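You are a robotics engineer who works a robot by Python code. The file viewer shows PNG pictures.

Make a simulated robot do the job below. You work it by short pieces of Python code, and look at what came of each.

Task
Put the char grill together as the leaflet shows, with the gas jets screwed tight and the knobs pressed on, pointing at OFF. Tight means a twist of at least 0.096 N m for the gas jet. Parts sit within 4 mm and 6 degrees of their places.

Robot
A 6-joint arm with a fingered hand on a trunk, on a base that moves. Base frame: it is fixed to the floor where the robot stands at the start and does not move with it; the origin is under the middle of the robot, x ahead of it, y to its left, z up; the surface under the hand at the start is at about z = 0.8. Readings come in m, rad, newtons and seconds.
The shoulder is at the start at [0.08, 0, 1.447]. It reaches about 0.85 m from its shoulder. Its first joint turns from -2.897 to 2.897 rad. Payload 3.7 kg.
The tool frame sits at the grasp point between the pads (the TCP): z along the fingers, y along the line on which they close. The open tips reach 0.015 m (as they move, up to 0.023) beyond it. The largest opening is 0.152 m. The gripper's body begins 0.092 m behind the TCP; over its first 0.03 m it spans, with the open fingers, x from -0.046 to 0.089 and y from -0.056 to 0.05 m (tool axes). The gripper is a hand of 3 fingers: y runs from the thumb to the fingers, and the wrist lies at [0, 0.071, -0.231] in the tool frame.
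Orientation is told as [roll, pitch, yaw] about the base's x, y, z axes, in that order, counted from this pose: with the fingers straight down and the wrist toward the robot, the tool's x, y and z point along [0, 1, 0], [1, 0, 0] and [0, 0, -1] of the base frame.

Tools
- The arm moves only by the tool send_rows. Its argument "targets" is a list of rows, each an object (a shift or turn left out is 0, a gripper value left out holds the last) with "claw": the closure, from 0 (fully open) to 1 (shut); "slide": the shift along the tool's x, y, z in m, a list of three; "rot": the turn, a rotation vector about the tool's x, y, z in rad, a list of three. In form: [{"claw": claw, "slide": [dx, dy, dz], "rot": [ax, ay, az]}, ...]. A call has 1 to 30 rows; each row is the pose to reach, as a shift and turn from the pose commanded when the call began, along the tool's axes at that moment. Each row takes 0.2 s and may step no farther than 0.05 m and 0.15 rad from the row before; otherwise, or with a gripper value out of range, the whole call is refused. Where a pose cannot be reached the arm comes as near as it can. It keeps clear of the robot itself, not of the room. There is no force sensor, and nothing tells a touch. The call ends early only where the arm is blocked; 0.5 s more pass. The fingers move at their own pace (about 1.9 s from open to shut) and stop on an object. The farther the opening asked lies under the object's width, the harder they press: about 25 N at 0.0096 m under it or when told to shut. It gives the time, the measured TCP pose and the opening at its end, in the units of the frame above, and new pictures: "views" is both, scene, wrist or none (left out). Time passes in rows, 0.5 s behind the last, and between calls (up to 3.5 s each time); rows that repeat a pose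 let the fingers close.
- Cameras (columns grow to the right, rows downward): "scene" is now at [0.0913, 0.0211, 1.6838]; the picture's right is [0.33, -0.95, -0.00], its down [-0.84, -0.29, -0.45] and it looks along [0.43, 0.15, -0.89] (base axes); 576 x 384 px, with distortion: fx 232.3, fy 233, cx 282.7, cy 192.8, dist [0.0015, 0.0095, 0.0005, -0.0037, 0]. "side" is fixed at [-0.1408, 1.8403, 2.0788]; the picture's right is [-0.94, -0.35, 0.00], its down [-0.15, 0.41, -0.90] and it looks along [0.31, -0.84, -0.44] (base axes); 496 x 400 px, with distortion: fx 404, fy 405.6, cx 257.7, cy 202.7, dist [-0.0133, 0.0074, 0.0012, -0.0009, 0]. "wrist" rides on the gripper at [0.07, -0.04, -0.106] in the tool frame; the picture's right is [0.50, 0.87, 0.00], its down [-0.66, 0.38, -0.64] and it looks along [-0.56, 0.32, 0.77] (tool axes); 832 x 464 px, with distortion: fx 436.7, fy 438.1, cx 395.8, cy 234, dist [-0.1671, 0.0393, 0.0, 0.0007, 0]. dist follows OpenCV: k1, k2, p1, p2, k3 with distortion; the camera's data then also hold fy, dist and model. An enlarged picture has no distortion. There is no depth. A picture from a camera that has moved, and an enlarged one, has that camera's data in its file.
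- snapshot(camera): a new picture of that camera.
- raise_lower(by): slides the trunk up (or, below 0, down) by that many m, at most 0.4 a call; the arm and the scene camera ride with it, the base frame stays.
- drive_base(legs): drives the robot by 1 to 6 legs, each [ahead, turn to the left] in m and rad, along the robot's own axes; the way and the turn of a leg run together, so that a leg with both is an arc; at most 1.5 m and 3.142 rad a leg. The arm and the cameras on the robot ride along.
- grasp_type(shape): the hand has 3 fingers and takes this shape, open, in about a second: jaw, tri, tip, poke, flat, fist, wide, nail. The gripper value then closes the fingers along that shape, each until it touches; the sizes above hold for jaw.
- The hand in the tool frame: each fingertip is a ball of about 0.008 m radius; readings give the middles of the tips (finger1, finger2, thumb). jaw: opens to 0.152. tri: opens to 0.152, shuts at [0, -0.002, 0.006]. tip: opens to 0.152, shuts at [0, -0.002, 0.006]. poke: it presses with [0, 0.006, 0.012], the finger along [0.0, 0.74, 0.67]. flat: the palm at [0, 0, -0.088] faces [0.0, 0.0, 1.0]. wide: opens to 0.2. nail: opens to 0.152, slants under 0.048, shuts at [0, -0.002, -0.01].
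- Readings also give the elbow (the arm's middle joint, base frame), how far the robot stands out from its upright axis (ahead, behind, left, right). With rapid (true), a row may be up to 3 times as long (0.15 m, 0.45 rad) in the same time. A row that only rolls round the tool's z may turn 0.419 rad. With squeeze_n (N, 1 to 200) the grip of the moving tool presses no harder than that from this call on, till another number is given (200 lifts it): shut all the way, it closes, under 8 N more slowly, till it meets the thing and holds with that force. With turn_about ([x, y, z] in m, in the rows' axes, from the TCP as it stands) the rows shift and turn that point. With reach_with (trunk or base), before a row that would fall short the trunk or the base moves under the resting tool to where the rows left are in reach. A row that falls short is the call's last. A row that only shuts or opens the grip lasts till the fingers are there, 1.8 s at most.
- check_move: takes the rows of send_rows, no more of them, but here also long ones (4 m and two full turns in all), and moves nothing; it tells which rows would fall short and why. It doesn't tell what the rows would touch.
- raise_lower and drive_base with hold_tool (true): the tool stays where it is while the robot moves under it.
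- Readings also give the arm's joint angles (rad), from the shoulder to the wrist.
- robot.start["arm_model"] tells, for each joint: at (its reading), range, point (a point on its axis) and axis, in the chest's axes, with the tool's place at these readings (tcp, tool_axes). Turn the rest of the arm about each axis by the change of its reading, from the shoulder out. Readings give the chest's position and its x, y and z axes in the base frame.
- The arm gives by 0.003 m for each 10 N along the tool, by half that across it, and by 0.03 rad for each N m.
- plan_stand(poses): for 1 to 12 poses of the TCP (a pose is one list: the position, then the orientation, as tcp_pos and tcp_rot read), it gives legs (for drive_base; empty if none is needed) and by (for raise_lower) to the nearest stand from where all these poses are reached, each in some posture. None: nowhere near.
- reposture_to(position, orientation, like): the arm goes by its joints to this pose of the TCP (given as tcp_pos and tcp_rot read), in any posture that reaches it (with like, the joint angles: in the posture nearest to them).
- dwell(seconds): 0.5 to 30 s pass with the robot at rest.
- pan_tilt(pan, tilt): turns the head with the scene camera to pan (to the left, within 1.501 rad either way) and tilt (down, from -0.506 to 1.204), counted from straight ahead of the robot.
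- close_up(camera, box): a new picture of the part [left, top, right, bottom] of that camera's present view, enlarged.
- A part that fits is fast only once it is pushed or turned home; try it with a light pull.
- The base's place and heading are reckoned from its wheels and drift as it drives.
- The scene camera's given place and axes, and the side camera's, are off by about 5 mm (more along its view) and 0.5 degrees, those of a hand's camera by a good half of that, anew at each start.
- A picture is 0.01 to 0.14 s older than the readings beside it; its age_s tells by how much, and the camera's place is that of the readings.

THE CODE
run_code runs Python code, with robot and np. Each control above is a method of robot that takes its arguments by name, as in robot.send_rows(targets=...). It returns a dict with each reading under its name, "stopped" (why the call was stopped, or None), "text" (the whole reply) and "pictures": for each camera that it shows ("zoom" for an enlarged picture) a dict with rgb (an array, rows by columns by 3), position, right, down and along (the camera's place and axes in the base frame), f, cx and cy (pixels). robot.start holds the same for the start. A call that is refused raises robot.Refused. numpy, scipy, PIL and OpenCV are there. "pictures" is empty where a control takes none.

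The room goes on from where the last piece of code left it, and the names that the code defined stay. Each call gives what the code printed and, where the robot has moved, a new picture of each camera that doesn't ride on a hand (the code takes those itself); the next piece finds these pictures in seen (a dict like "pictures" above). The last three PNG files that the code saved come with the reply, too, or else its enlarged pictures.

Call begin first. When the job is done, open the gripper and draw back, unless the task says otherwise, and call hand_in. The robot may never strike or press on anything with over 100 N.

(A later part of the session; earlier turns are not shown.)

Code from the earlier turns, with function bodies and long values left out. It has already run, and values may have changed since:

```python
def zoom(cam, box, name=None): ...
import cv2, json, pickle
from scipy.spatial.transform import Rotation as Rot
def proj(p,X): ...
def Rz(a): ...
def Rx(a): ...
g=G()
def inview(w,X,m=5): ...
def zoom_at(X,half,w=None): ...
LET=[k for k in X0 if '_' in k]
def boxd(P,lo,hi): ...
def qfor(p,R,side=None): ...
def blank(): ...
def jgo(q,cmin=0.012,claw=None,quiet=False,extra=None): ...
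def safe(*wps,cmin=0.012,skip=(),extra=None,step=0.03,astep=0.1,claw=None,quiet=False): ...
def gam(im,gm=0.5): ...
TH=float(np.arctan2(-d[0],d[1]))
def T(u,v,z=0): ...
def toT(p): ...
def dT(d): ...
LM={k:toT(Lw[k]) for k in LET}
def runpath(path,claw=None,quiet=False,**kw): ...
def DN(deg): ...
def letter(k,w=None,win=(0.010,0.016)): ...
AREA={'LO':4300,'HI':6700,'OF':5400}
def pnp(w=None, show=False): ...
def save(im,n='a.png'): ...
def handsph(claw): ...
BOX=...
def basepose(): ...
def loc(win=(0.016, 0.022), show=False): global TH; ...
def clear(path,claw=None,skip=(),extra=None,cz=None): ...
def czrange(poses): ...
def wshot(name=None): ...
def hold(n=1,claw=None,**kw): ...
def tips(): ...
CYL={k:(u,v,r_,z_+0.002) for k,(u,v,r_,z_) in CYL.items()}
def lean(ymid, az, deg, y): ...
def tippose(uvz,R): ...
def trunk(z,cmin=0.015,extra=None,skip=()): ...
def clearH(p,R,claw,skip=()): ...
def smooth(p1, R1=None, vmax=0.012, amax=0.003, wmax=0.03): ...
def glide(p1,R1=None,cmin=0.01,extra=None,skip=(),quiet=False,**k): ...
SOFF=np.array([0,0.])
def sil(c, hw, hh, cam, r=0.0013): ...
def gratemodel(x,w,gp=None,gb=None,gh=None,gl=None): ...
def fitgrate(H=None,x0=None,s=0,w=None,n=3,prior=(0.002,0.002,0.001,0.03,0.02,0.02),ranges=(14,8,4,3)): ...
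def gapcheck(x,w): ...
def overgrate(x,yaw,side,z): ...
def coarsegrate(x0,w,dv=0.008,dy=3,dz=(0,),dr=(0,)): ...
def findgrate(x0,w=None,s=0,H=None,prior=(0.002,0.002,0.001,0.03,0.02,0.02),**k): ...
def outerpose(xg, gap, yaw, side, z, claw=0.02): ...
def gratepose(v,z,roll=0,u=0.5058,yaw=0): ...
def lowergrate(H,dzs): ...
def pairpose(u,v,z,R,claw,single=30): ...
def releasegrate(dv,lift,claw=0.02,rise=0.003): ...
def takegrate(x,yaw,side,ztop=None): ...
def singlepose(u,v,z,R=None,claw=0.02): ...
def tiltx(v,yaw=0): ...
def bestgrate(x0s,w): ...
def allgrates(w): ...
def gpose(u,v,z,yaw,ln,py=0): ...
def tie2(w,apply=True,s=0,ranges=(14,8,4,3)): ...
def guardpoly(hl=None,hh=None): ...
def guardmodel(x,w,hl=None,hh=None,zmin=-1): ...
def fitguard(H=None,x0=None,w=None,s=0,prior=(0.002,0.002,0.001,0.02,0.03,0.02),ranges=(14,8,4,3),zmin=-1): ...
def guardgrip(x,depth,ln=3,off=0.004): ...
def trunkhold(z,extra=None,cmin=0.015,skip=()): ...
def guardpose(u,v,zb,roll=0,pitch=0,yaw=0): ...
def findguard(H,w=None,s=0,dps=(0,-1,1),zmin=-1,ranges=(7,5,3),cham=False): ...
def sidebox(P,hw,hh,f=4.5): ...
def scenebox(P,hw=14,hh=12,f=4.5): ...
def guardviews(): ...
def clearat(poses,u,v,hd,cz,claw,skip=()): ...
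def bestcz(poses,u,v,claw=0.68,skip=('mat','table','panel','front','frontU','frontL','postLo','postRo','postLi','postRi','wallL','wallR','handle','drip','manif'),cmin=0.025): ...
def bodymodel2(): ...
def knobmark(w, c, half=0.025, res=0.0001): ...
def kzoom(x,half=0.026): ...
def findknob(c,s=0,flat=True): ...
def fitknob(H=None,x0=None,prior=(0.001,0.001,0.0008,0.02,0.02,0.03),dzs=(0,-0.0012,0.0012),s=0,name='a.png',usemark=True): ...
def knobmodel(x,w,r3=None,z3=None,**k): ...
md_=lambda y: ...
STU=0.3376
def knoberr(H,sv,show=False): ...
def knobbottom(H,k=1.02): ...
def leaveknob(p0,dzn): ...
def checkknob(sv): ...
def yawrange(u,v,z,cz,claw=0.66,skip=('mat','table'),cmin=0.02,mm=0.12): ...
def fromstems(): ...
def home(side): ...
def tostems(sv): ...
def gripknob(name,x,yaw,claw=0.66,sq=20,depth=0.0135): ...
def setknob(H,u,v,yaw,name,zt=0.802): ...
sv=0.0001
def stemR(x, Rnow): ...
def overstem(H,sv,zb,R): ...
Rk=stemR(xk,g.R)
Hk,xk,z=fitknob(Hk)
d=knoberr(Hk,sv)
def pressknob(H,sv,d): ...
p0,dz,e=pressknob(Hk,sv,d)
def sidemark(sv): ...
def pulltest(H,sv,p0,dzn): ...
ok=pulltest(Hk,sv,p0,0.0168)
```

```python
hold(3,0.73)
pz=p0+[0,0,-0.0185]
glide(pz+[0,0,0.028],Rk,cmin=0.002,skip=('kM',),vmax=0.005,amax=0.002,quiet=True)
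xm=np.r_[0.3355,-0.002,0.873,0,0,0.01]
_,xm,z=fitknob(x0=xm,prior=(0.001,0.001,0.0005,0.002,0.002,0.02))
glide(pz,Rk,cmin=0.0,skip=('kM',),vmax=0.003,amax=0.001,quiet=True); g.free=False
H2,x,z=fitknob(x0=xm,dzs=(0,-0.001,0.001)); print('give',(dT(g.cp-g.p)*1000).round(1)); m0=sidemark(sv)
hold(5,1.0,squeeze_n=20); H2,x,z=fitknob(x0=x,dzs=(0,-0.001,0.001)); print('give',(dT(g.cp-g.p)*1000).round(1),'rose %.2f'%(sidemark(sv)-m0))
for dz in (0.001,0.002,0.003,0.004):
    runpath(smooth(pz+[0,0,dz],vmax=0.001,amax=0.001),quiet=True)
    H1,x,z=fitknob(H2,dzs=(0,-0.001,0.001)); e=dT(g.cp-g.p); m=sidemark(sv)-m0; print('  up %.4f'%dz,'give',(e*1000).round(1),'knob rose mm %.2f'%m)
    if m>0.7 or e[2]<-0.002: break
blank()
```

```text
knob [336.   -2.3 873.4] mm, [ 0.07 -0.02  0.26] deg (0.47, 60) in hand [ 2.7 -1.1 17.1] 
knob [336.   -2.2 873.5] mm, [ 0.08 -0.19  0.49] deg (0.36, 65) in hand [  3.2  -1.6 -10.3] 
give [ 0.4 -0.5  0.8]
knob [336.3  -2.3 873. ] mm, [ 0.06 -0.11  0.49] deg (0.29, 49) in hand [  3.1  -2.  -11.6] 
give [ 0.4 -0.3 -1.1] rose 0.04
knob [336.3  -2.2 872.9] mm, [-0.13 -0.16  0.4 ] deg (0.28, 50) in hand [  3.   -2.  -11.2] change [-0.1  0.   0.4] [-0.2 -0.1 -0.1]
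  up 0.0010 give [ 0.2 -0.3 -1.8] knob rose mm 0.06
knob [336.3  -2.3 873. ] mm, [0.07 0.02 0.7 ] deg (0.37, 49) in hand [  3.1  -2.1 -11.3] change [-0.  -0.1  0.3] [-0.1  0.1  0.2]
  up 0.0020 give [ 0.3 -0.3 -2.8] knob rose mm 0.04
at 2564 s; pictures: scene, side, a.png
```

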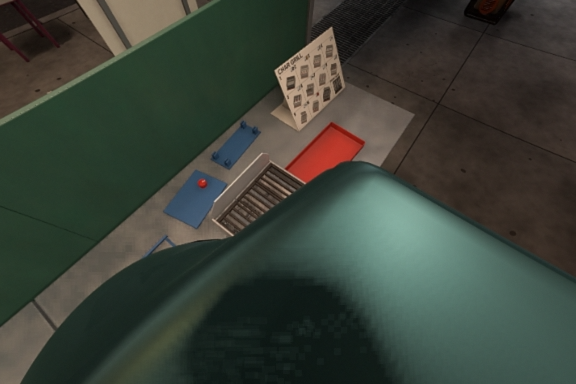

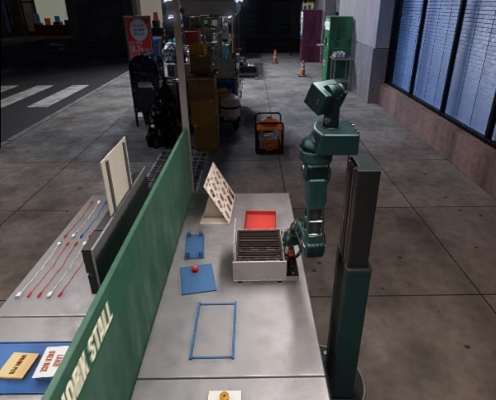

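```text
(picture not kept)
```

```python
leaveknob(pz,0.0003)
safe(tippose((0.325,sv-0.003,0.93),DN(120)),cmin=0.003,step=0.01,quiet=True); hold(3,0.6)
w=checkknob(sv)
fromstems(); home(1)
b,h=basepose(); res=[]
for yaw in range(90,200,10):
  for az,ln in ((0,0),(150,8),(120,8),(180,8),(150,14),(120,14)):
    for cz in np.arange(1.26,1.45,0.03):
        R=lean(yaw,az,ln,yaw); m,c=clearat([tippose((0.844,0.0515,z),R) for z in (0.8205,0.88)],b[0],b[1],h,cz,0.66,('mat','table'))
        if m>0.15: res.append((c[0],c[1],m,yaw,az,ln,round(float(cz),2)))
for ln in (0,8,14): print(ln,sorted([r for r in res if r[5]==ln],reverse=True)[:5])
blank()
```

```text
tips [[23.6, 13.0, 6.2], [-23.4, 13.2, 6.0], [-0.1, -27.4, 6.5]] circle c [ 0.  -0.3] r 27.1 w 38.5
pnp n 3 rms 0.016 shift [ 0.1  1.2 -1.4] rot [-0.7  1.2 -4.6]
mark [345.8   0.3] az 1.3 [11.9  3.1]
0 [(0.025, 'guard', 0.22, 140, 0, 0, 1.32), (0.024, 'guard', 0.16, 180, 0, 0, 1.32), (0.021, 'guard', 0.24, 120, 0, 0, 1.29), (0.014, 'guard', 0.29, 110, 0, 0, 1.26), (0.008, 'guard', 0.36, 130, 0, 0, 1.29)]
8 [(0.031, 'guard', 0.2, 100, 120, 8, 1.29), (0.031, 'guard', 0.18, 90, 150, 8, 1.29), (0.028, 'guard', 0.23, 90, 120, 8, 1.26), (0.026, 'guard', 0.19, 120, 180, 8, 1.35), (0.024, 'guard', 0.23, 90, 180, 8, 1.29)]
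14 [(0.038, 'guard', 0.19, 90, 120, 14, 1.29), (0.029, 'guard', 0.31, 110, 120, 14, 1.32), (0.028, 'guard', 0.27, 90, 150, 14, 1.32), (0.025, 'guard', 0.38, 100, 120, 14, 1.29), (0.021, 'guard', 0.31, 130, 120, 14, 1.35)]
at 2597 s; pictures: scene, side, a.png
```

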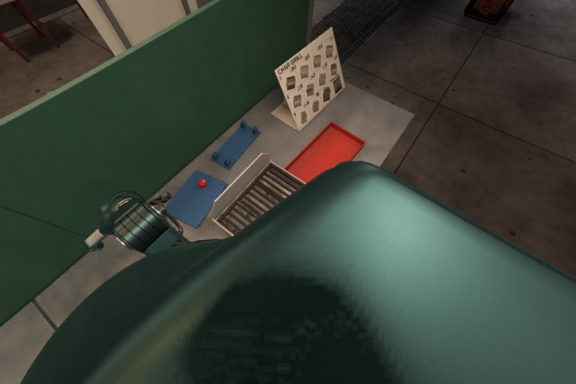

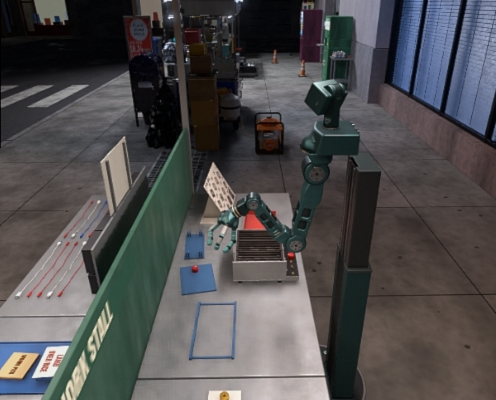

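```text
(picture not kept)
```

```python
import inspect
blank()
```

```text
at 2597 s; pictures: a.png
```

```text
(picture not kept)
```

```python
print(CYL); print(BOX.keys()); print(toT(g.p), g.r['joint angles'], basepose())
blank()
```

```text
{'knC': (0.844, 0.0495, 0.018, 0.834), 'kR': (0.3376, -0.1021, 0.018, 0.871), 'kM': (0.3376, 0.0001, 0.018, 0.871)}
dict_keys(['table', 'wallL', 'wallR', 'wallB', 'postLi', 'postRi', 'postLo', 'postRo', 'ledge1', 'ledge2', 'ledge3', 'manif', 'panel', 'leaflet', 'wall', 'mat', 'grates', 'drip', 'handle', 'bM', 'redtray', 'bR', 'bL', 'front', 'frontU', 'frontL', 'rack', 'rM', 'rR', 'rL', 'g1', 'g2', 'g3', 'guard', 'guardS'])
[0.6904 0.3476 1.1476] [0.0, 0.099, 0.0, 2.407, 0.002, -1.506, -2.306] (array([0.2013, 0.2856]), np.float64(-0.7040934177866031))
at 2597 s; pictures: a.png
```

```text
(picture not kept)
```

```python
jgo(qfor(*tippose((0.76,0.24,1.0),DN(135))),cmin=0.02,quiet=True); print(toT(g.p), np.round(g.r['joint angles'],2))
print(czrange([(g.p,g.R)]))
print(czrange([tippose((0.80,0.17,0.93),DN(140))]))
print(czrange([tippose((0.844,0.0515,0.89),DN(140)),tippose((0.844,0.0515,0.82),DN(140))]))
w=wshot(); save(gam(w['rgb'],0.8),'a.png')
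```

```text
[0.7599 0.2405 1.0059] [-0.03  0.42  0.    1.54 -0.48 -1.45 -2.4 ]
[(1.27, 0.03), (1.28, 0.06), (1.29, 0.08), (1.3, 0.1), (1.31, 0.13), (1.32, 0.15), (1.33, 0.18), (1.34, 0.2), (1.35, 0.23), (1.36, 0.26), (1.37, 0.28), (1.38, 0.31), (1.39, 0.34), (1.4, 0.36), (1.41, 0.39), (1.42, 0.42), (1.43, 0.45), (1.44, 0.48), (1.45, 0.51), (1.46, 0.54), (1.47, 0.57), (1.48, 0.6)]
[(1.11, 0.03), (1.12, 0.05), (1.13, 0.07), (1.14, 0.08), (1.15, 0.1), (1.16, 0.12), (1.17, 0.14), (1.18, 0.16), (1.19, 0.18), (1.2, 0.21), (1.21, 0.23), (1.22, 0.23), (1.23, 0.24), (1.24, 0.25), (1.25, 0.26), (1.26, 0.27), (1.27, 0.28), (1.28, 0.29), (1.29, 0.3), (1.3, 0.31), (1.31, 0.32), (1.32, 0.33), (1.33, 0.34), (1.34, 0.35), (1.35, 0.36), (1.36, 0.37), (1.37, 0.38), (1.38, 0.39), (1.39, 0.41), (1.4, 0.42), (1.41, 0.43), (1.42, 0.44), (1.43, 0.46), (1.44, 0.47), (1.45, 0.49), (1.46, 0.51), (1.47, 0.53), (1.48, 0.55)]
[(1.1, 0.12), (1.11, 0.12), (1.12, 0.12), (1.13, 0.13), (1.14, 0.13), (1.15, 0.14), (1.16, 0.14), (1.17, 0.15), (1.18, 0.15), (1.19, 0.16), (1.2, 0.16), (1.21, 0.17), (1.22, 0.17), (1.23, 0.18), (1.24, 0.18), (1.25, 0.19), (1.26, 0.2), (1.27, 0.2), (1.28, 0.21), (1.29, 0.22), (1.3, 0.23), (1.31, 0.24), (1.32, 0.23), (1.33, 0.09)]
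at 2600 s; pictures: scene, side, a.png
```

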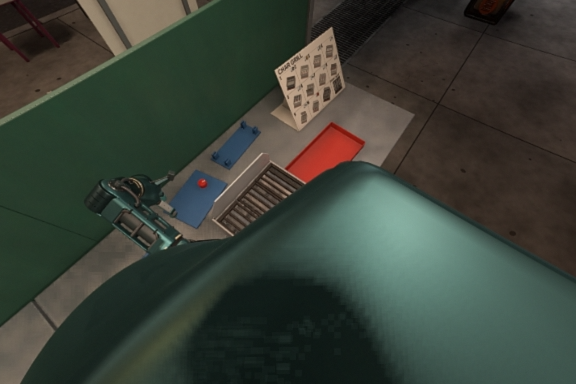

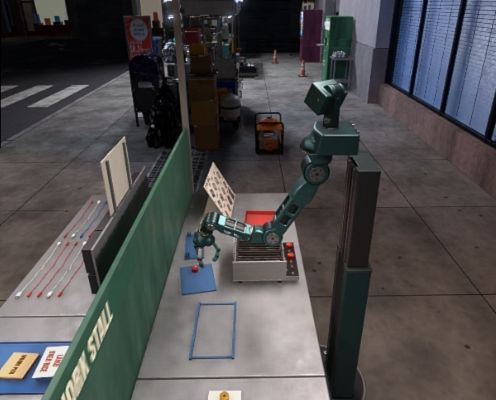

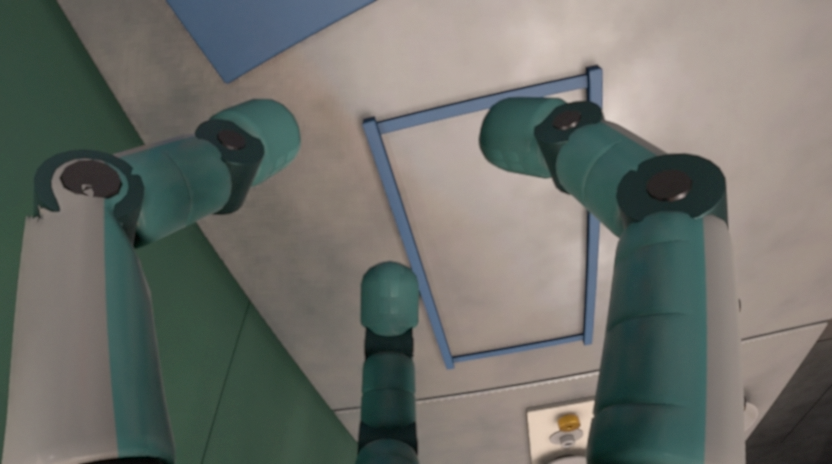

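```python
safe(tippose((0.79,0.22,0.97),DN(140)),cmin=0.02,quiet=True)
trunkhold(1.316)
ps=[tippose((0.844,0.0515,z),DN(140)) for z in (0.89,0.86,0.82)]
print([clear([p],0.66,skip=('knC','mat','table')) for p in ps])
safe(tippose((0.81,0.16,0.94),DN(140)),tippose((0.844,0.0515,0.90),DN(140)),cmin=0.018,step=0.02,quiet=True)
print(toT(g.p),g.r['chest position'],np.round(g.r['joint angles'],2))
x=findknob((0.844,0.0515,0.834),s=1.0); print(x)
```

```text
chest 1.3175 tcp [0.7882 0.22   0.9774] stopped None
[(0.0478, 'guard', (0, 24)), (0.0396, 'guard', (0, 25)), (0.0288, 'guard', (0, 25))]
[0.8438 0.0505 0.9056] [0.1271, 0.2903, 1.3176] [ 0.34  0.84  0.    0.95 -0.24 -1.13 -2.77]
knob [845.1  53.  835.3] mm, [   0.13   -1.84 -108.84] deg (0.34, 84) in hand [-2.5  0.3 70.1] 
[ 0.8451  0.053   0.8353  0.0023 -0.0321 -1.8996]
at 2606 s; pictures: scene, side, a.png
```

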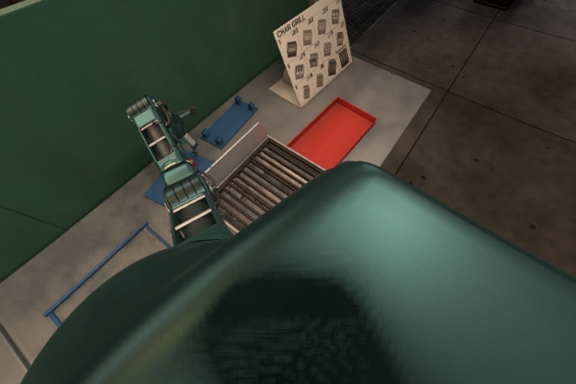

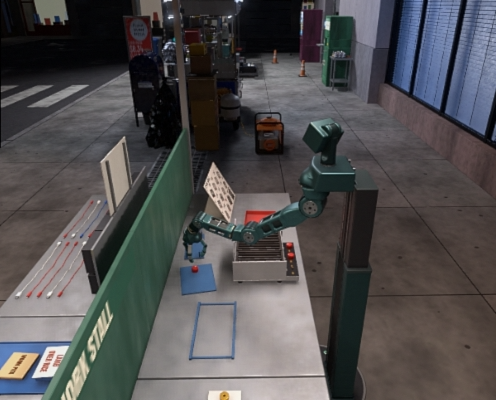

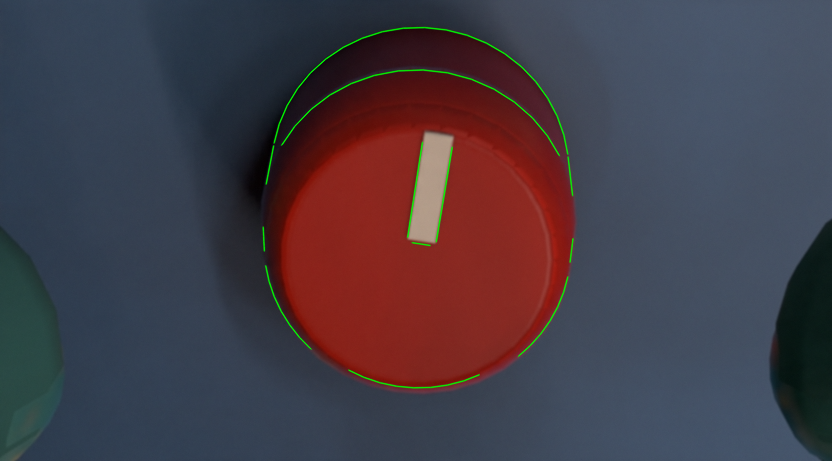

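```python
x[3:5]=0; x[2]=0.834; CYL['knC']=(x[0],x[1],0.018,0.834)
H,x=gripknob('knC',x,140)
print(toT(g.p),g.r['chest position'],np.round(g.r['joint angles'],2))
```

```text
knob [845.5  52.6 834.6] mm, [   0.08   -2.   -108.91] deg (0.36, 84) in hand [ 0.6 -1.2 27.1] 
knob [844.7  52.7 834.8] mm, [   0.1    -1.91 -108.72] deg (0.43, 84) in hand [ 0.6  0.5 -3.2] 
give [ 0.4  1.5 -0.9]
tips [[18.4, 10.5, 6.3], [-20.6, 10.9, 5.4], [-0.1, -22.3, 5.8]] circle c [-1.2 -0.1] r 22.3 w 30.5
knob [844.7  52.1 836.3] mm, [   2.53   -0.16 -108.12] deg (0.32, 47) in hand [  1.7  -0.7 -10.7] 
knob [844.2  51.  849.1] mm, [   1.99   -0.53 -107.83] deg (0.32, 48) in hand [  1.7  -0.7 -10.7] change [ 0.  -0.  -0.1] [-0.6 -0.3 -0. ]
tips [[18.4, 10.5, 6.3], [-20.6, 10.9, 5.4], [-0.1, -22.3, 5.8]] circle c [-1.2 -0.1] r 22.3 w 30.5
[0.8448 0.0528 0.8384] [0.1269, 0.2906, 1.3176] [ 0.34  0.86  0.    0.64 -0.3  -0.86 -2.67]
at 2617 s; pictures: scene, side, a.png
```

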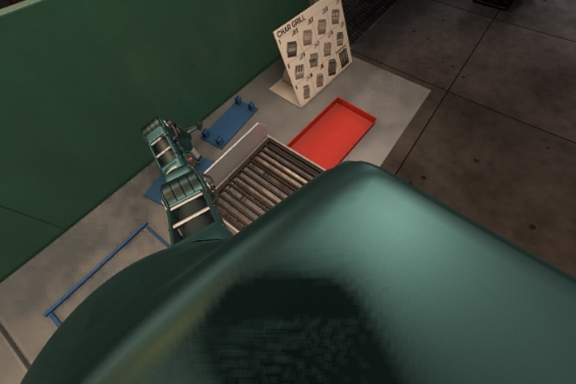

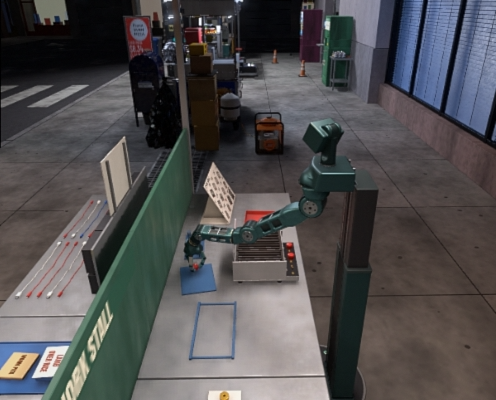

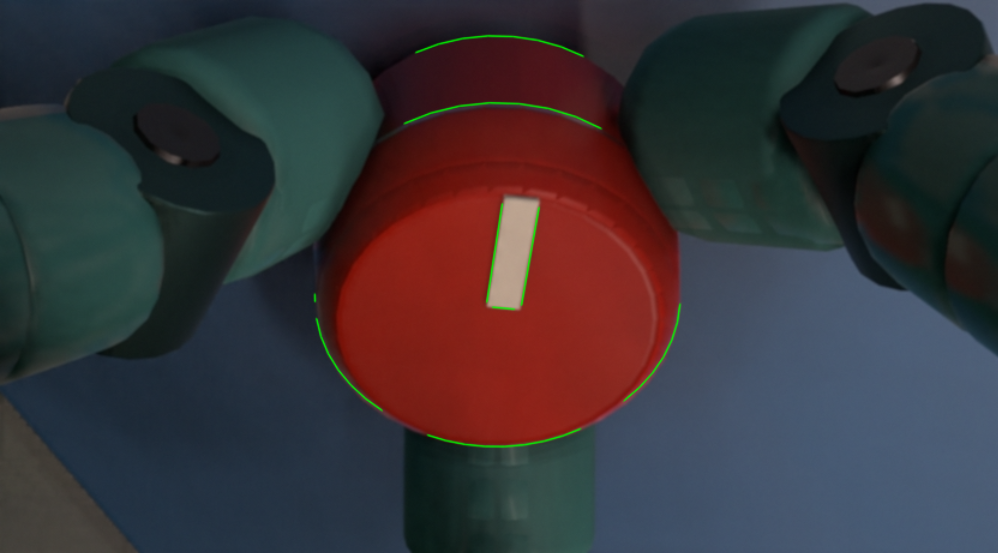

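```python
safe(tippose((0.844,0.053,0.90),DN(140)),cmin=0.005,step=0.012,quiet=True)
safe(tippose((0.81,0.16,0.94),DN(140)),tippose((0.78,0.24,0.96),DN(140)),cmin=0.018,step=0.02,quiet=True)
trunk(1.472); print(toT(g.p),g.r['chest position'])
home(-1); print(toT(g.p),np.round(g.r['joint angles'],2),tips())
H1,x,z=fitknob(H,s=0.8)
for yw in (-130,-120,-110):
    print(yw,[czrange([tippose((0.54,0.33,zz),DN(yw))])[-1:] for zz in (0.99,0.9,0.87,0.815)])
```

```text
chest 1.4721 tcp [0.7792 0.2414 1.1178]
[0.7792 0.2414 1.1178] [0.1269, 0.2914, 1.4721]
[0.69   0.2095 1.152 ] [-0.   0.1  0.   2.4 -0.  -1.5  2.3] tips [[18.6, 11.1, 4.6], [-19.0, 10.7, 4.6], [-0.1, -22.3, 5.8]] circle c [-0.1 -0.4] r 21.9 w 30.8
   mark not used (array([0.6929, 0.2098]), np.float64(-41.541025702010764), array([0.0102, 0.0032]))
knob [ 687.2  214.5 1162. ] mm, [-10.6  -38.54 -30.32] deg (0.31, 40) in hand [  1.7  -1.4 -11.2] change [-0.  -0.6 -0.5] [-0.4 -0.3  0.5]
-130 [[(1.48, 0.31)], [(1.48, 0.62)], [(1.48, 0.74)], [(1.48, 0.94)]]
-120 [[(1.48, 0.34)], [(1.48, 0.62)], [(1.48, 0.71)], [(1.48, 0.88)]]
-110 [[(1.48, 0.23)], [(1.48, 0.5)], [(1.48, 0.59)], [(1.48, 0.75)]]
at 2640 s; pictures: scene, side, a.png
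```

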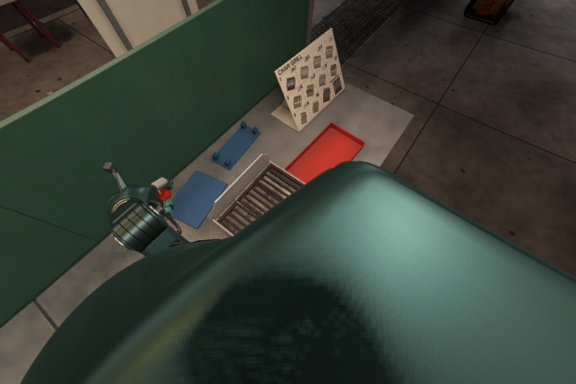

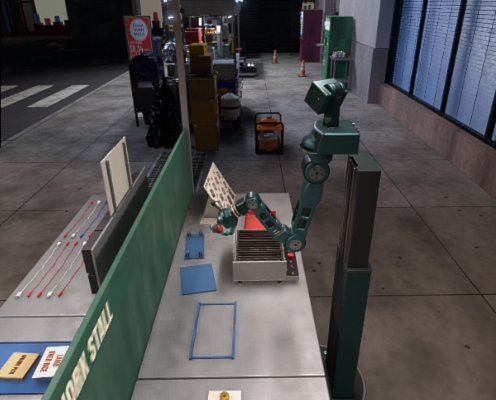

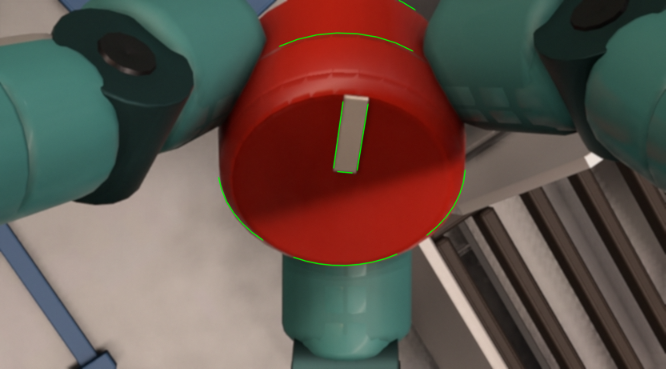

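```python
jgo(qfor(*tippose((0.54,0.33,0.99),DN(-130))),cmin=0.025,quiet=True)
safe(tippose((0.54,0.33,0.90),DN(-110)),cmin=0.02,step=0.02,astep=0.08,quiet=True)
H,x,z=fitknob(H1); print(tips())
x=setknob(H,0.54,0.33,-110,'knC'); print(x, np.degrees(x[5]))
```

```text
knob [542.8 330.2 915.9] mm, [ 1.01 -1.76  2.78] deg (0.13, 47) in hand [  1.   -1.  -10.5] change [-0.7  0.3  0.7] [-0.7 -0.8  0.1]
tips [[18.6, 11.1, 4.6], [-19.0, 10.7, 4.6], [-0.1, -22.3, 5.8]] circle c [-0.1 -0.4] r 21.9 w 30.5
knob [541.3 330.2 831.8] mm, [ 1.33 -0.09  1.96] deg (0.17, 47) in hand [  1.5  -1.2 -10.5] change [ 0.5 -0.2 -0. ] [ 0.2  1.7 -0.7]
  dz 0.003 give [-0.2  0.4  1.2]
knob [540.6 330.7 830.4] mm, [ 1.35 -0.25  1.94] deg (0.11, 48) in hand [  1.5  -1.2 -10.5] change [ 0.5 -0.2  0. ] [ 0.2  1.5 -0.7]
  dz 0.001 give [-0.8  0.9  1.9]
knob [541.2 330.8 825.7] mm, [ 0.05 -1.89  2.36] deg (0.24, 84) in hand [ 1.  -1.6 44. ] 
[ 0.5412  0.3308  0.8257  0.0009 -0.0329  0.0413] 2.3648244681254718
at 2656 s; pictures: scene, side, a.png
```

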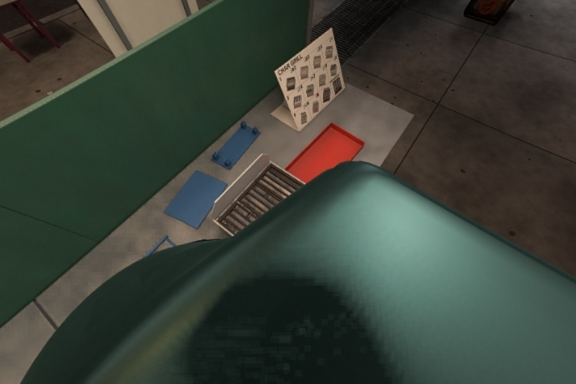

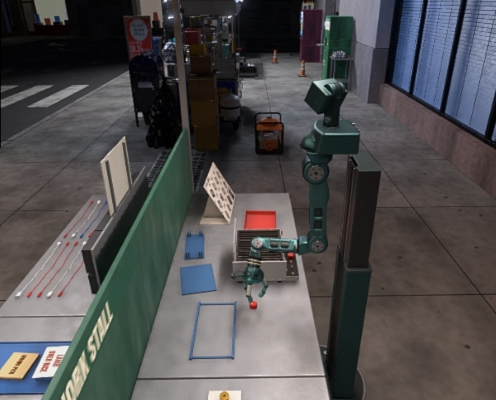

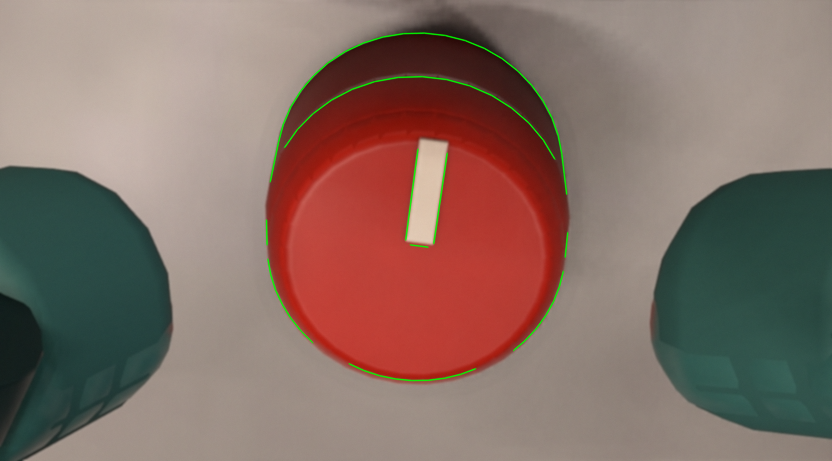

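```python
xC=x.copy()
safe(tippose((0.54,0.33,0.92),DN(-112)),tippose((0.54,0.33,0.99),DN(-130)),cmin=0.01,step=0.02,astep=0.08,quiet=True)
home(1)
jgo(qfor(*tippose((0.54,0.33,0.99),DN(122))),cmin=0.025,quiet=True)
safe(tippose((xC[0],xC[1],0.885),DN(122)),cmin=0.02,step=0.02,quiet=True)
x=findknob((xC[0],xC[1],0.8263),s=1.0); print(np.round(g.r['joint angles'],2),g.r['chest position'])
```

```text
knob [538.4 328.7 826.6] mm, [-1.43  0.68  0.59] deg (0.14, 84) in hand [ 3.7 -0.2 64. ] 
[-0.47 -0.16  0.    1.83 -0.69 -1.58 -1.72] [0.1268, 0.2905, 1.472]
at 2678 s; pictures: scene, side, a.png
```

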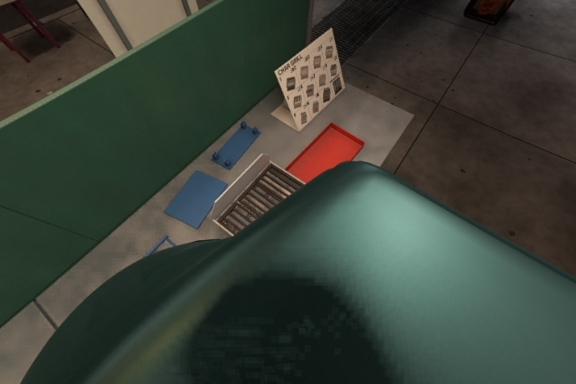

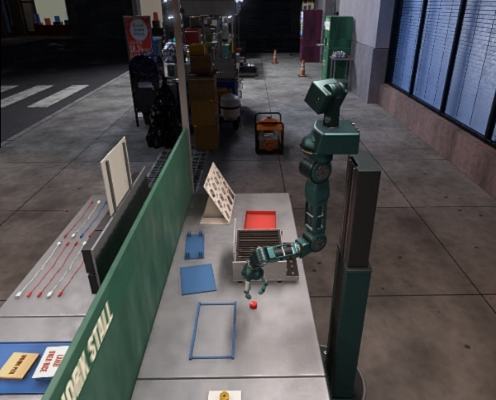

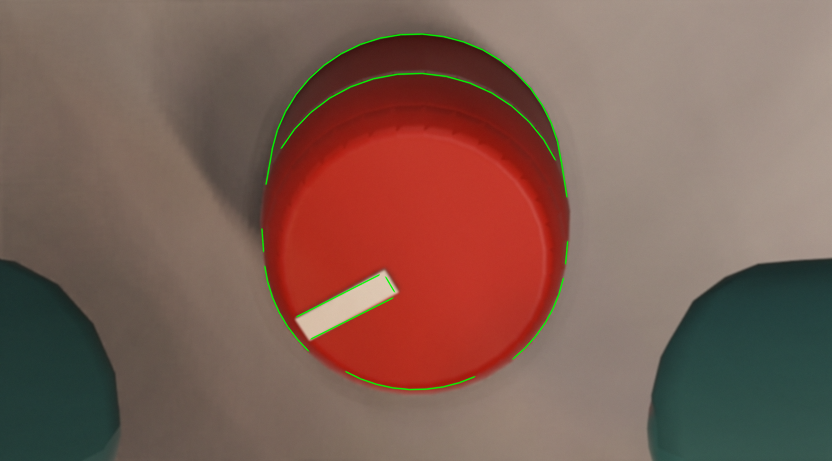

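```python
x[3:5]=0; x[2]=0.8263; CYL['knC']=(x[0],x[1],0.018,0.8263)
Hk,x=gripknob('knC',x,120+np.degrees(x[5]),depth=0.0135)
```

```text
knob [537.7 328.4 826.5] mm, [-0.01 -0.08  2.39] deg (0.09, 84) in hand [ 1.1  0.1 27.6] 
knob [537.1 328.8 825.2] mm, [-0.   -0.06  2.44] deg (0.25, 84) in hand [ 0.6  0.8 -1. ] 
give [ 1.2 -0.2 -0.1]
tips [[19.9, 12.3, 5.8], [-18.1, 11.1, 4.6], [-0.6, -22.4, 4.5]] circle c [ 1.3 -0.1] r 22.4 w 32.8
knob [535.9 326.2 828.3] mm, [-0.6  -3.59  3.06] deg (0.33, 48) in hand [ 3.4 -0.9 -9.5] 
knob [534.7 326.5 840.4] mm, [-0.61 -3.85  2.84] deg (0.28, 50) in hand [ 3.4 -0.9 -9.4] change [-0.   0.1  0.1] [-0.1 -0.2 -0.1]
tips [[19.9, 12.3, 5.8], [-18.1, 11.1, 4.6], [-0.6, -22.4, 4.5]] circle c [ 1.3 -0.1] r 22.4 w 32.8
at 2688 s; pictures: scene, side, a.png
```

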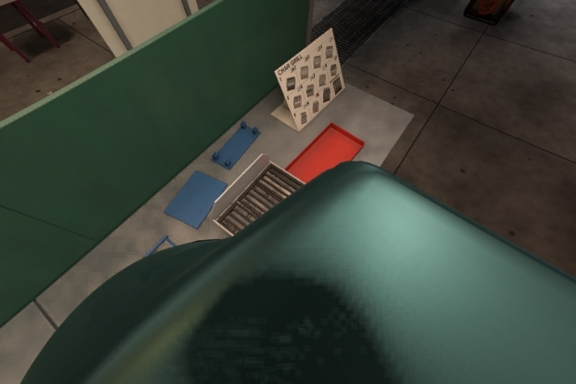

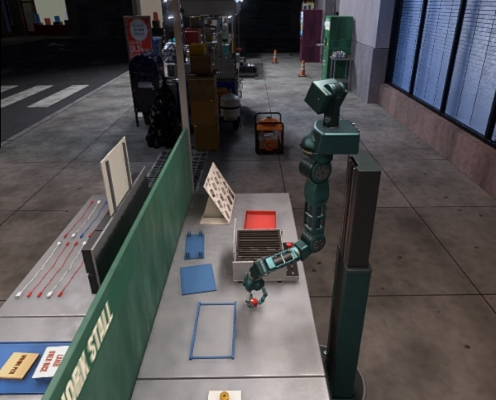

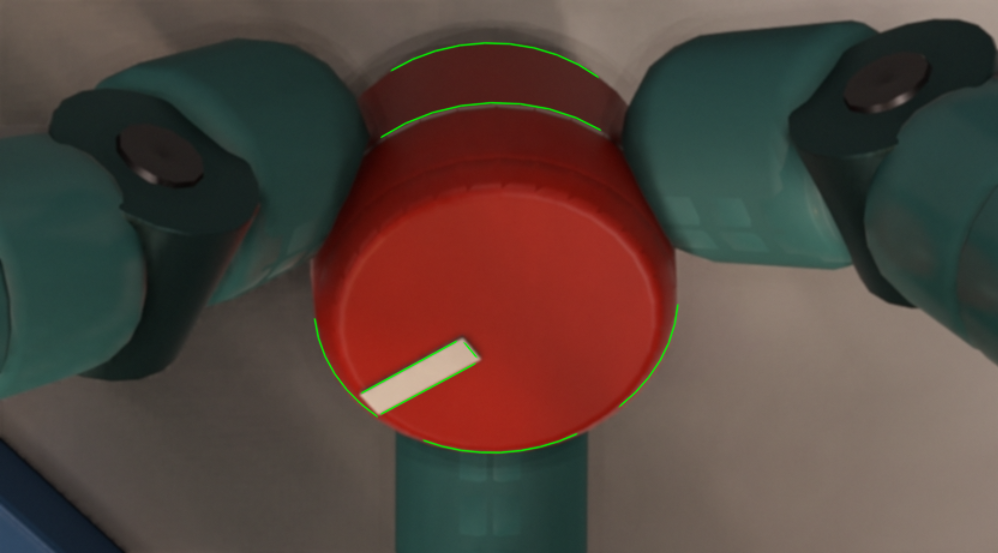

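```python
safe(tippose((0.54,0.33,0.90),DN(121)),cmin=0.005,step=0.012,quiet=True)
safe(tippose((0.54,0.33,0.99),DN(122)),cmin=0.02,step=0.03,quiet=True)
sv=0.1023
home(1); tostems(sv+0.01); print(tips())
safe(tippose((0.334,sv+0.007,0.94),DN(120)),cmin=0.004,step=0.012,quiet=True)
print(np.round(g.r['joint angles'],2),g.r['chest position'])
ok=loc(); Hk,xk,z=fitknob(Hk); w=wshot(); save(gam(w['rgb'],0.8),'a.png')
```

```text
tips [[19.9, 12.3, 5.8], [-18.9, 11.1, 5.5], [1.1, -21.7, 5.5]] circle c [0.8 0.6] r 22.3 w 32.4
[ 1.42 -0.56  0.    2.31  0.27 -1.11  2.72] [0.1264, 0.2903, 1.4721]
loc n 2 shift mm [-1.5 -2.3] rot deg 0.90 res 0.02 scale 0.9986
loc n 2 shift mm [0. 0.] rot deg 0.03 res 0.01 scale 0.9993
knob [333.2 109.3 956.2] mm, [-1.58 -4.22  1.58] deg (0.45, 47) in hand [  3.3  -1.2 -10.2] change [-0.1 -0.3 -0.8] [-1.  -0.4  0.4]
at 2718 s; pictures: scene, side, a.png
```

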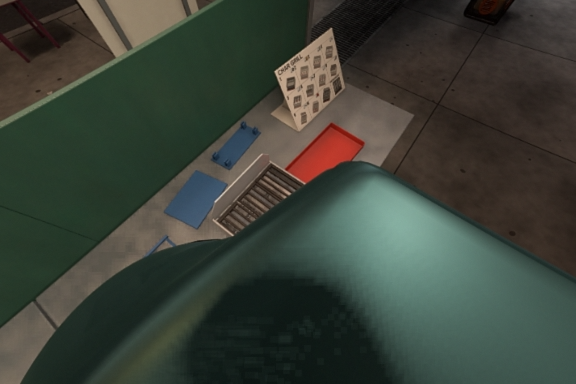

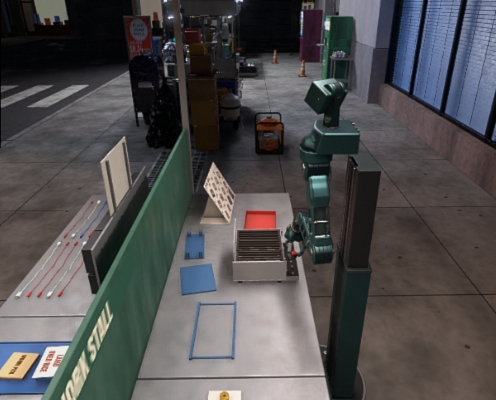

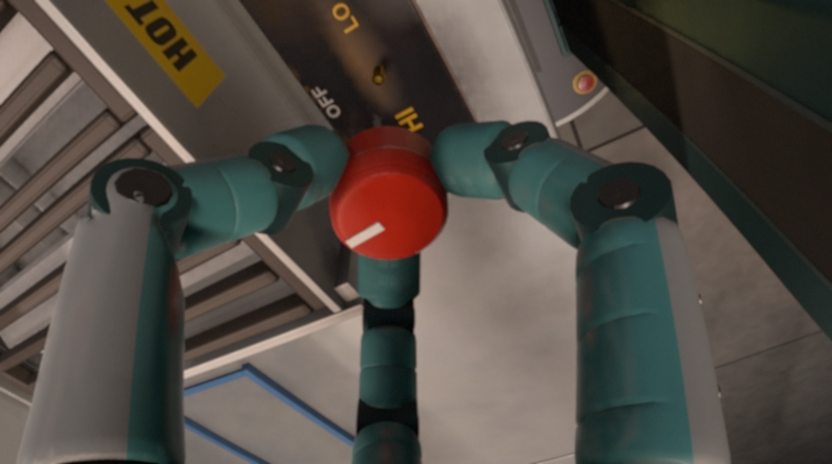

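```python
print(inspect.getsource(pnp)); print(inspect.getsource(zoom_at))
e=pnp(); print(e)
z=zoom_at(T(STU,sv,0.853),0.025,g.w)
im=gam(z['rgb'],0.7).copy()
for zz in (0.8457,0.8607):
    a=np.linspace(0,2*np.pi,24); P=np.array([T(STU+0.003*np.cos(t),sv+0.003*np.sin(t),zz) for t in a])
    uv=proj(z,P)
    for p in uv: cv2.circle(im,(int(round(p[0])),int(round(p[1]))),1,(0,255,0),-1)
save(im,'a.png')
```

```text
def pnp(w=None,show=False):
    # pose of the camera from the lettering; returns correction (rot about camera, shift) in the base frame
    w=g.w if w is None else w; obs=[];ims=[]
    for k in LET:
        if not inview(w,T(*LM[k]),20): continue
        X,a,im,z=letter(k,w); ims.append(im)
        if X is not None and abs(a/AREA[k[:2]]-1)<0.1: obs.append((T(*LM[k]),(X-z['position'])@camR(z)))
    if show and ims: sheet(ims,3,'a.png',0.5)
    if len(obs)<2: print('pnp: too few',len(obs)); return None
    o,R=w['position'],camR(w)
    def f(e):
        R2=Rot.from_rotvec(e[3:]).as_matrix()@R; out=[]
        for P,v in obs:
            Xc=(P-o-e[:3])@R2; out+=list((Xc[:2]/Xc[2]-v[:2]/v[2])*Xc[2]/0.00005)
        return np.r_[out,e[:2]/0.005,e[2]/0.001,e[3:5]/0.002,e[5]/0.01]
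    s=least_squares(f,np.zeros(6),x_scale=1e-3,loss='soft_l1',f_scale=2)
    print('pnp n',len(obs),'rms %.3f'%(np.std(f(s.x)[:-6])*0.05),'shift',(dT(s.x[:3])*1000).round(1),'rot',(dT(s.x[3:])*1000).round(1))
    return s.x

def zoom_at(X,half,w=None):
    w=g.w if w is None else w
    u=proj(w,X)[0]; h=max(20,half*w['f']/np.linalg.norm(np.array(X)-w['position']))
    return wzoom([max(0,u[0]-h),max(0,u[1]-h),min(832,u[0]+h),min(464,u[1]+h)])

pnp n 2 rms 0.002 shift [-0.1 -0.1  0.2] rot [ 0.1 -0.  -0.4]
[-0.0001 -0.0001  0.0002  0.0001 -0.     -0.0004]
at 2718 s; pictures: a.png
```

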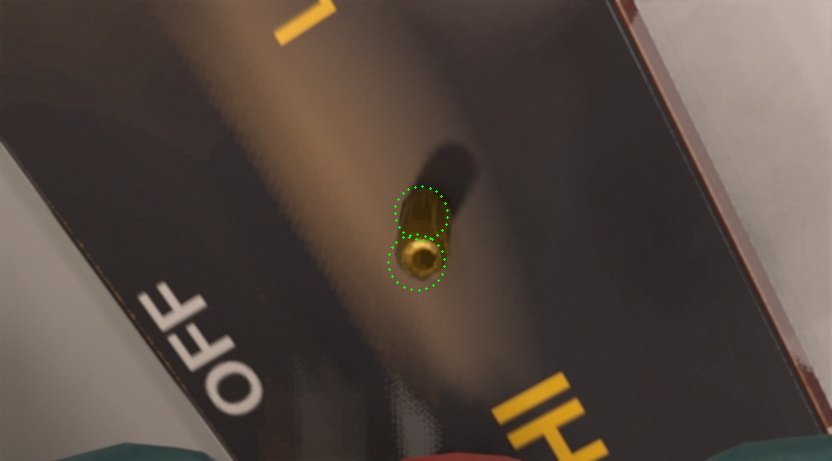

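```python
Hk,xk,z=fitknob(Hk)
Rk=stemR(xk,g.R); print('turn',np.degrees(Rot.from_matrix(DN(120).T@Rk).as_rotvec()).round(1))
glide(*overstem(Hk,sv,0.895,Rk),cmin=0.001,quiet=True)
Hk,xk,z=fitknob(Hk); d=knoberr(Hk,sv)
print(clear([overstem(Hk,sv,zb,Rk) for zb in (0.88,0.866,0.855,0.847)],skip=('panel',)))
save(gam(g.w['rgb'],0.8),'a.png')
```

```text
knob [333.2 109.3 956.1] mm, [-1.7  -4.7   1.37] deg (0.36, 47) in hand [  3.3  -1.2 -10.1] change [-0.   0.1  0.1] [-0.1 -0.5 -0.2]
turn [-1.  -0.6  2.9]
knob [335.7 100.8 920.4] mm, [-0.1  -2.59  0.78] deg (0.46, 47) in hand [  2.7  -1.4 -10.2] change [-0.5 -0.3 -0.1] [0.6 2.1 1.3]
pnp: too few 1
   bore from stem foot [-0.  -0.1 49.2]
(0.0022, 'postLo', (3, 15))
at 2720 s; pictures: scene, side, a.png
```

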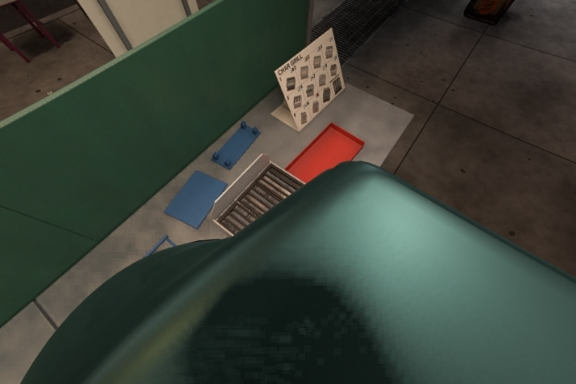

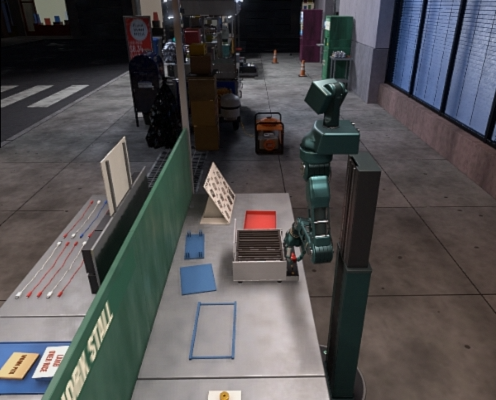

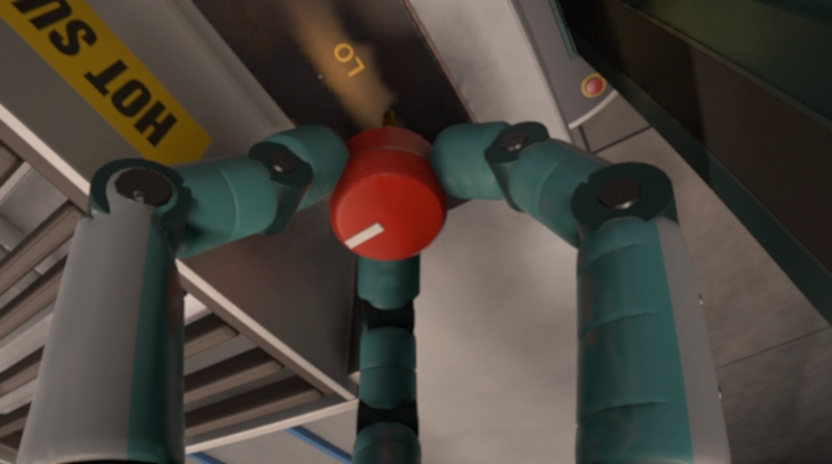

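```python
def knoberr(H,sv,show=False):
    w=wshot(); P=g.cp+g.cR@knobbottom(H); S=[]
    for k in LET:
        if not inview(w,T(*LM[k]),20): continue
        X,a,im,z=letter(k,w)
        if X is not None and abs(a/AREA[k[:2]]-1)<0.1: S.append((k,np.array(LM[k][:2])-toT(X)[:2],a/AREA[k[:2]]))
    d=toT(P)-[STU,sv,0.8457]
    if S: d[:2]+=np.mean([s[1] for s in S],0)
    print('   letters',[(k,(e*1000).round(1).tolist(),round(float(a),3)) for k,e,a in S],'bore from stem foot',(d*1000).round(1)); return d
d=knoberr(Hk,sv)
print(BOX['postLo'],BOX['front'],BOX['frontU'],BOX['wallL'])
Hs=handsph(g.claw); print(g.claw)
for dy in (-2,0,2,4):
    R=Rz(np.radians(dy))@Rk; p,R=overstem(Hk,sv,0.847,R); Q=toT(p+Hs[:,:3]@R.T)
    out=[]
    for k in ('postLo','postLi','front','frontU','frontL','wallL'):
        dd=boxd(Q,*BOX[k])-Hs[:,3]; out.append((k,round(float(dd.min())*1000,1),int(dd.argmin())))
    print(dy,out)
p,R=overstem(Hk,sv,0.847,Rk); print(np.c_[toT(p+Hs[:,:3]@R.T),Hs[:,3]][10:20].round(4))
save(sidebox((0.36,sv,0.89),36,30,2.2),'a.png')
```

```text
letters [('LO_L', [-0.6, -2.3], 0.961)] bore from stem foot [-0.6 -2.5 49.2]
([0.3757, 0.1425, 0.8], [0.383, 0.152, 0.934]) ([0.383, -0.152, 0.8], [0.387, 0.152, 0.937]) ([0.387, -0.139, 0.8], [0.3955, 0.139, 0.92]) ([0.3757, 0.152, 0.8], [0.64, 0.1575, 0.9375])
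1.0
-2 [('postLo', 1.1, 15), ('postLi', 13.3, 14), ('front', 8.1, 15), ('frontU', 12.3, 14), ('frontL', 12.7, 14), ('wallL', 5.6, 14)]
0 [('postLo', 2.2, 15), ('postLi', 14.6, 14), ('front', 9.4, 15), ('frontU', 13.7, 14), ('frontL', 14.1, 14), ('wallL', 6.0, 14)]
2 [('postLo', 3.5, 15), ('postLi', 16.0, 14), ('front', 10.7, 15), ('frontU', 15.2, 14), ('frontL', 15.5, 14), ('wallL', 6.6, 14)]
4 [('postLo', 4.8, 15), ('postLi', 17.4, 14), ('front', 10.6, 21), ('frontU', 14.8, 20), ('frontL', 15.0, 20), ('wallL', 7.4, 14)]
[[0.2924 0.1042 0.9474 0.012 ]
 [0.3418 0.1105 0.8566 0.0085]
 [0.3488 0.1211 0.8748 0.0095]
 [0.3556 0.1312 0.89   0.01  ]
 [0.3624 0.1414 0.9052 0.011 ]
 [0.3621 0.1405 0.9272 0.0115]
 [0.3618 0.1397 0.9482 0.012 ]
 [0.3411 0.0967 0.8563 0.0085]
 [0.347  0.0848 0.874  0.0095]
 [0.3527 0.0733 0.8888 0.01  ]]
at 2720 s; pictures: a.png
```

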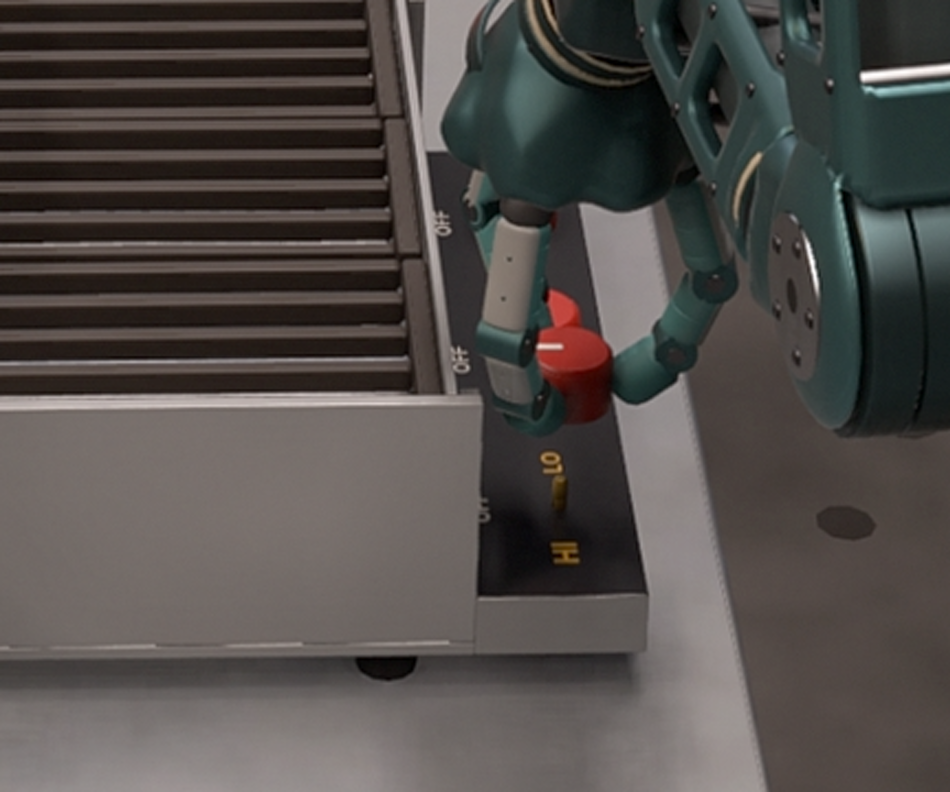

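```python
def yawof(R):
    d=dT(R@np.array([0,1,0])); d0=dT(DN(0)@np.array([0,1,0])); return np.degrees(np.arctan2(d[1],d[0])-np.arctan2(d0[1],d0[0]))
print('yaw',yawof(Rk),'z axis',dT(Rk[:,2]))
for cl in (0.79,0.735):
  Hs=handsph(cl); print('claw',cl)
  for s_,dys in ((sv,(-2,0,2,4,6,8)),(-sv,(0,2,4))):
    for dy in dys:
        R=Rz(np.radians(dy))@Rk; p,R=overstem(Hk,s_,0.847,R); Q=toT(p+Hs[:,:3]@R.T)
        out=[]
        for k in ('postLo','postRo','front','wallL','wallR'):
            dd=boxd(Q,*BOX[k])-Hs[:,3]
            if dd.min()<0.03: out.append((k,round(float(dd.min())*1000,1),int(dd.argmin())))
        print('  ',s_,dy,out)
Hs=handsph(0.79); p,R=overstem(Hk,sv,0.847,Rk); print(np.c_[toT(p+Hs[:,:3]@R.T),Hs[:,3]][11:23].round(4))
blank()
```

```text
yaw 117.11597362232756 z axis [ 0.0007  0.0212 -0.9998]
claw 0.79
   0.1023 -2 [('postLo', -5.0, 14), ('front', 2.3, 14), ('wallL', -4.4, 14)]
   0.1023 0 [('postLo', -3.4, 14), ('front', 3.9, 14), ('wallL', -3.2, 14)]
   0.1023 2 [('postLo', -1.7, 14), ('front', 5.6, 14), ('wallL', -1.7, 14)]
   0.1023 4 [('postLo', 0.0, 14), ('front', 5.4, 20), ('wallL', 0.0, 14)]
   0.1023 6 [('postLo', 1.8, 14), ('front', 3.8, 20), ('wallL', 1.8, 14)]
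   0.1023 8 [('postLo', 3.7, 14), ('front', 2.2, 20), ('wallL', 3.6, 14)]
   -0.1023 0 [('postRo', 1.6, 20), ('front', 3.9, 14), ('wallR', 1.6, 20)]
   -0.1023 2 [('postRo', -0.2, 20), ('front', 5.6, 14), ('wallR', -0.1, 20)]
   -0.1023 4 [('postRo', -1.9, 20), ('front', 5.4, 20), ('wallR', -1.7, 20)]
claw 0.735
   0.1023 -2 [('postLo', -6.5, 14), ('front', 0.8, 14), ('wallL', -6.4, 14)]
   0.1023 0 [('postLo', -4.7, 14), ('front', 2.6, 14), ('wallL', -4.8, 14)]
   0.1023 2 [('postLo', -2.9, 14), ('front', 4.4, 14), ('wallL', -3.0, 14)]
   0.1023 4 [('postLo', -0.9, 14), ('front', 4.1, 20), ('wallL', -1.2, 14)]
   0.1023 6 [('postLo', 1.1, 14), ('front', 2.4, 20), ('wallL', 0.7, 14)]
   0.1023 8 [('postLo', 3.2, 14), ('front', 0.7, 20), ('wallL', 2.5, 14)]
   -0.1023 0 [('postRo', 0.6, 20), ('front', 2.5, 14), ('wallR', 0.4, 20)]
   -0.1023 2 [('postRo', -1.3, 20), ('front', 4.3, 14), ('wallR', -1.4, 20)]
   -0.1023 4 [('postRo', -3.2, 20), ('front', 4.1, 20), ('wallR', -3.2, 20)]
[[0.3505 0.1239 0.8569 0.0085]
 [0.3568 0.1333 0.8751 0.0095]
 [0.3624 0.1418 0.8903 0.01  ]
 [0.3681 0.1502 0.9054 0.011 ]
 [0.365  0.1449 0.9273 0.0115]
 [0.3618 0.1397 0.9482 0.012 ]
 [0.3484 0.0825 0.856  0.0085]
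 [0.3537 0.0718 0.8738 0.0095]
 [0.3584 0.0622 0.8886 0.01  ]
 [0.3631 0.0526 0.9034 0.011 ]
 [0.3605 0.0572 0.9255 0.0115]
 [0.3579 0.0619 0.9466 0.012 ]]
at 2720 s; pictures: a.png
```

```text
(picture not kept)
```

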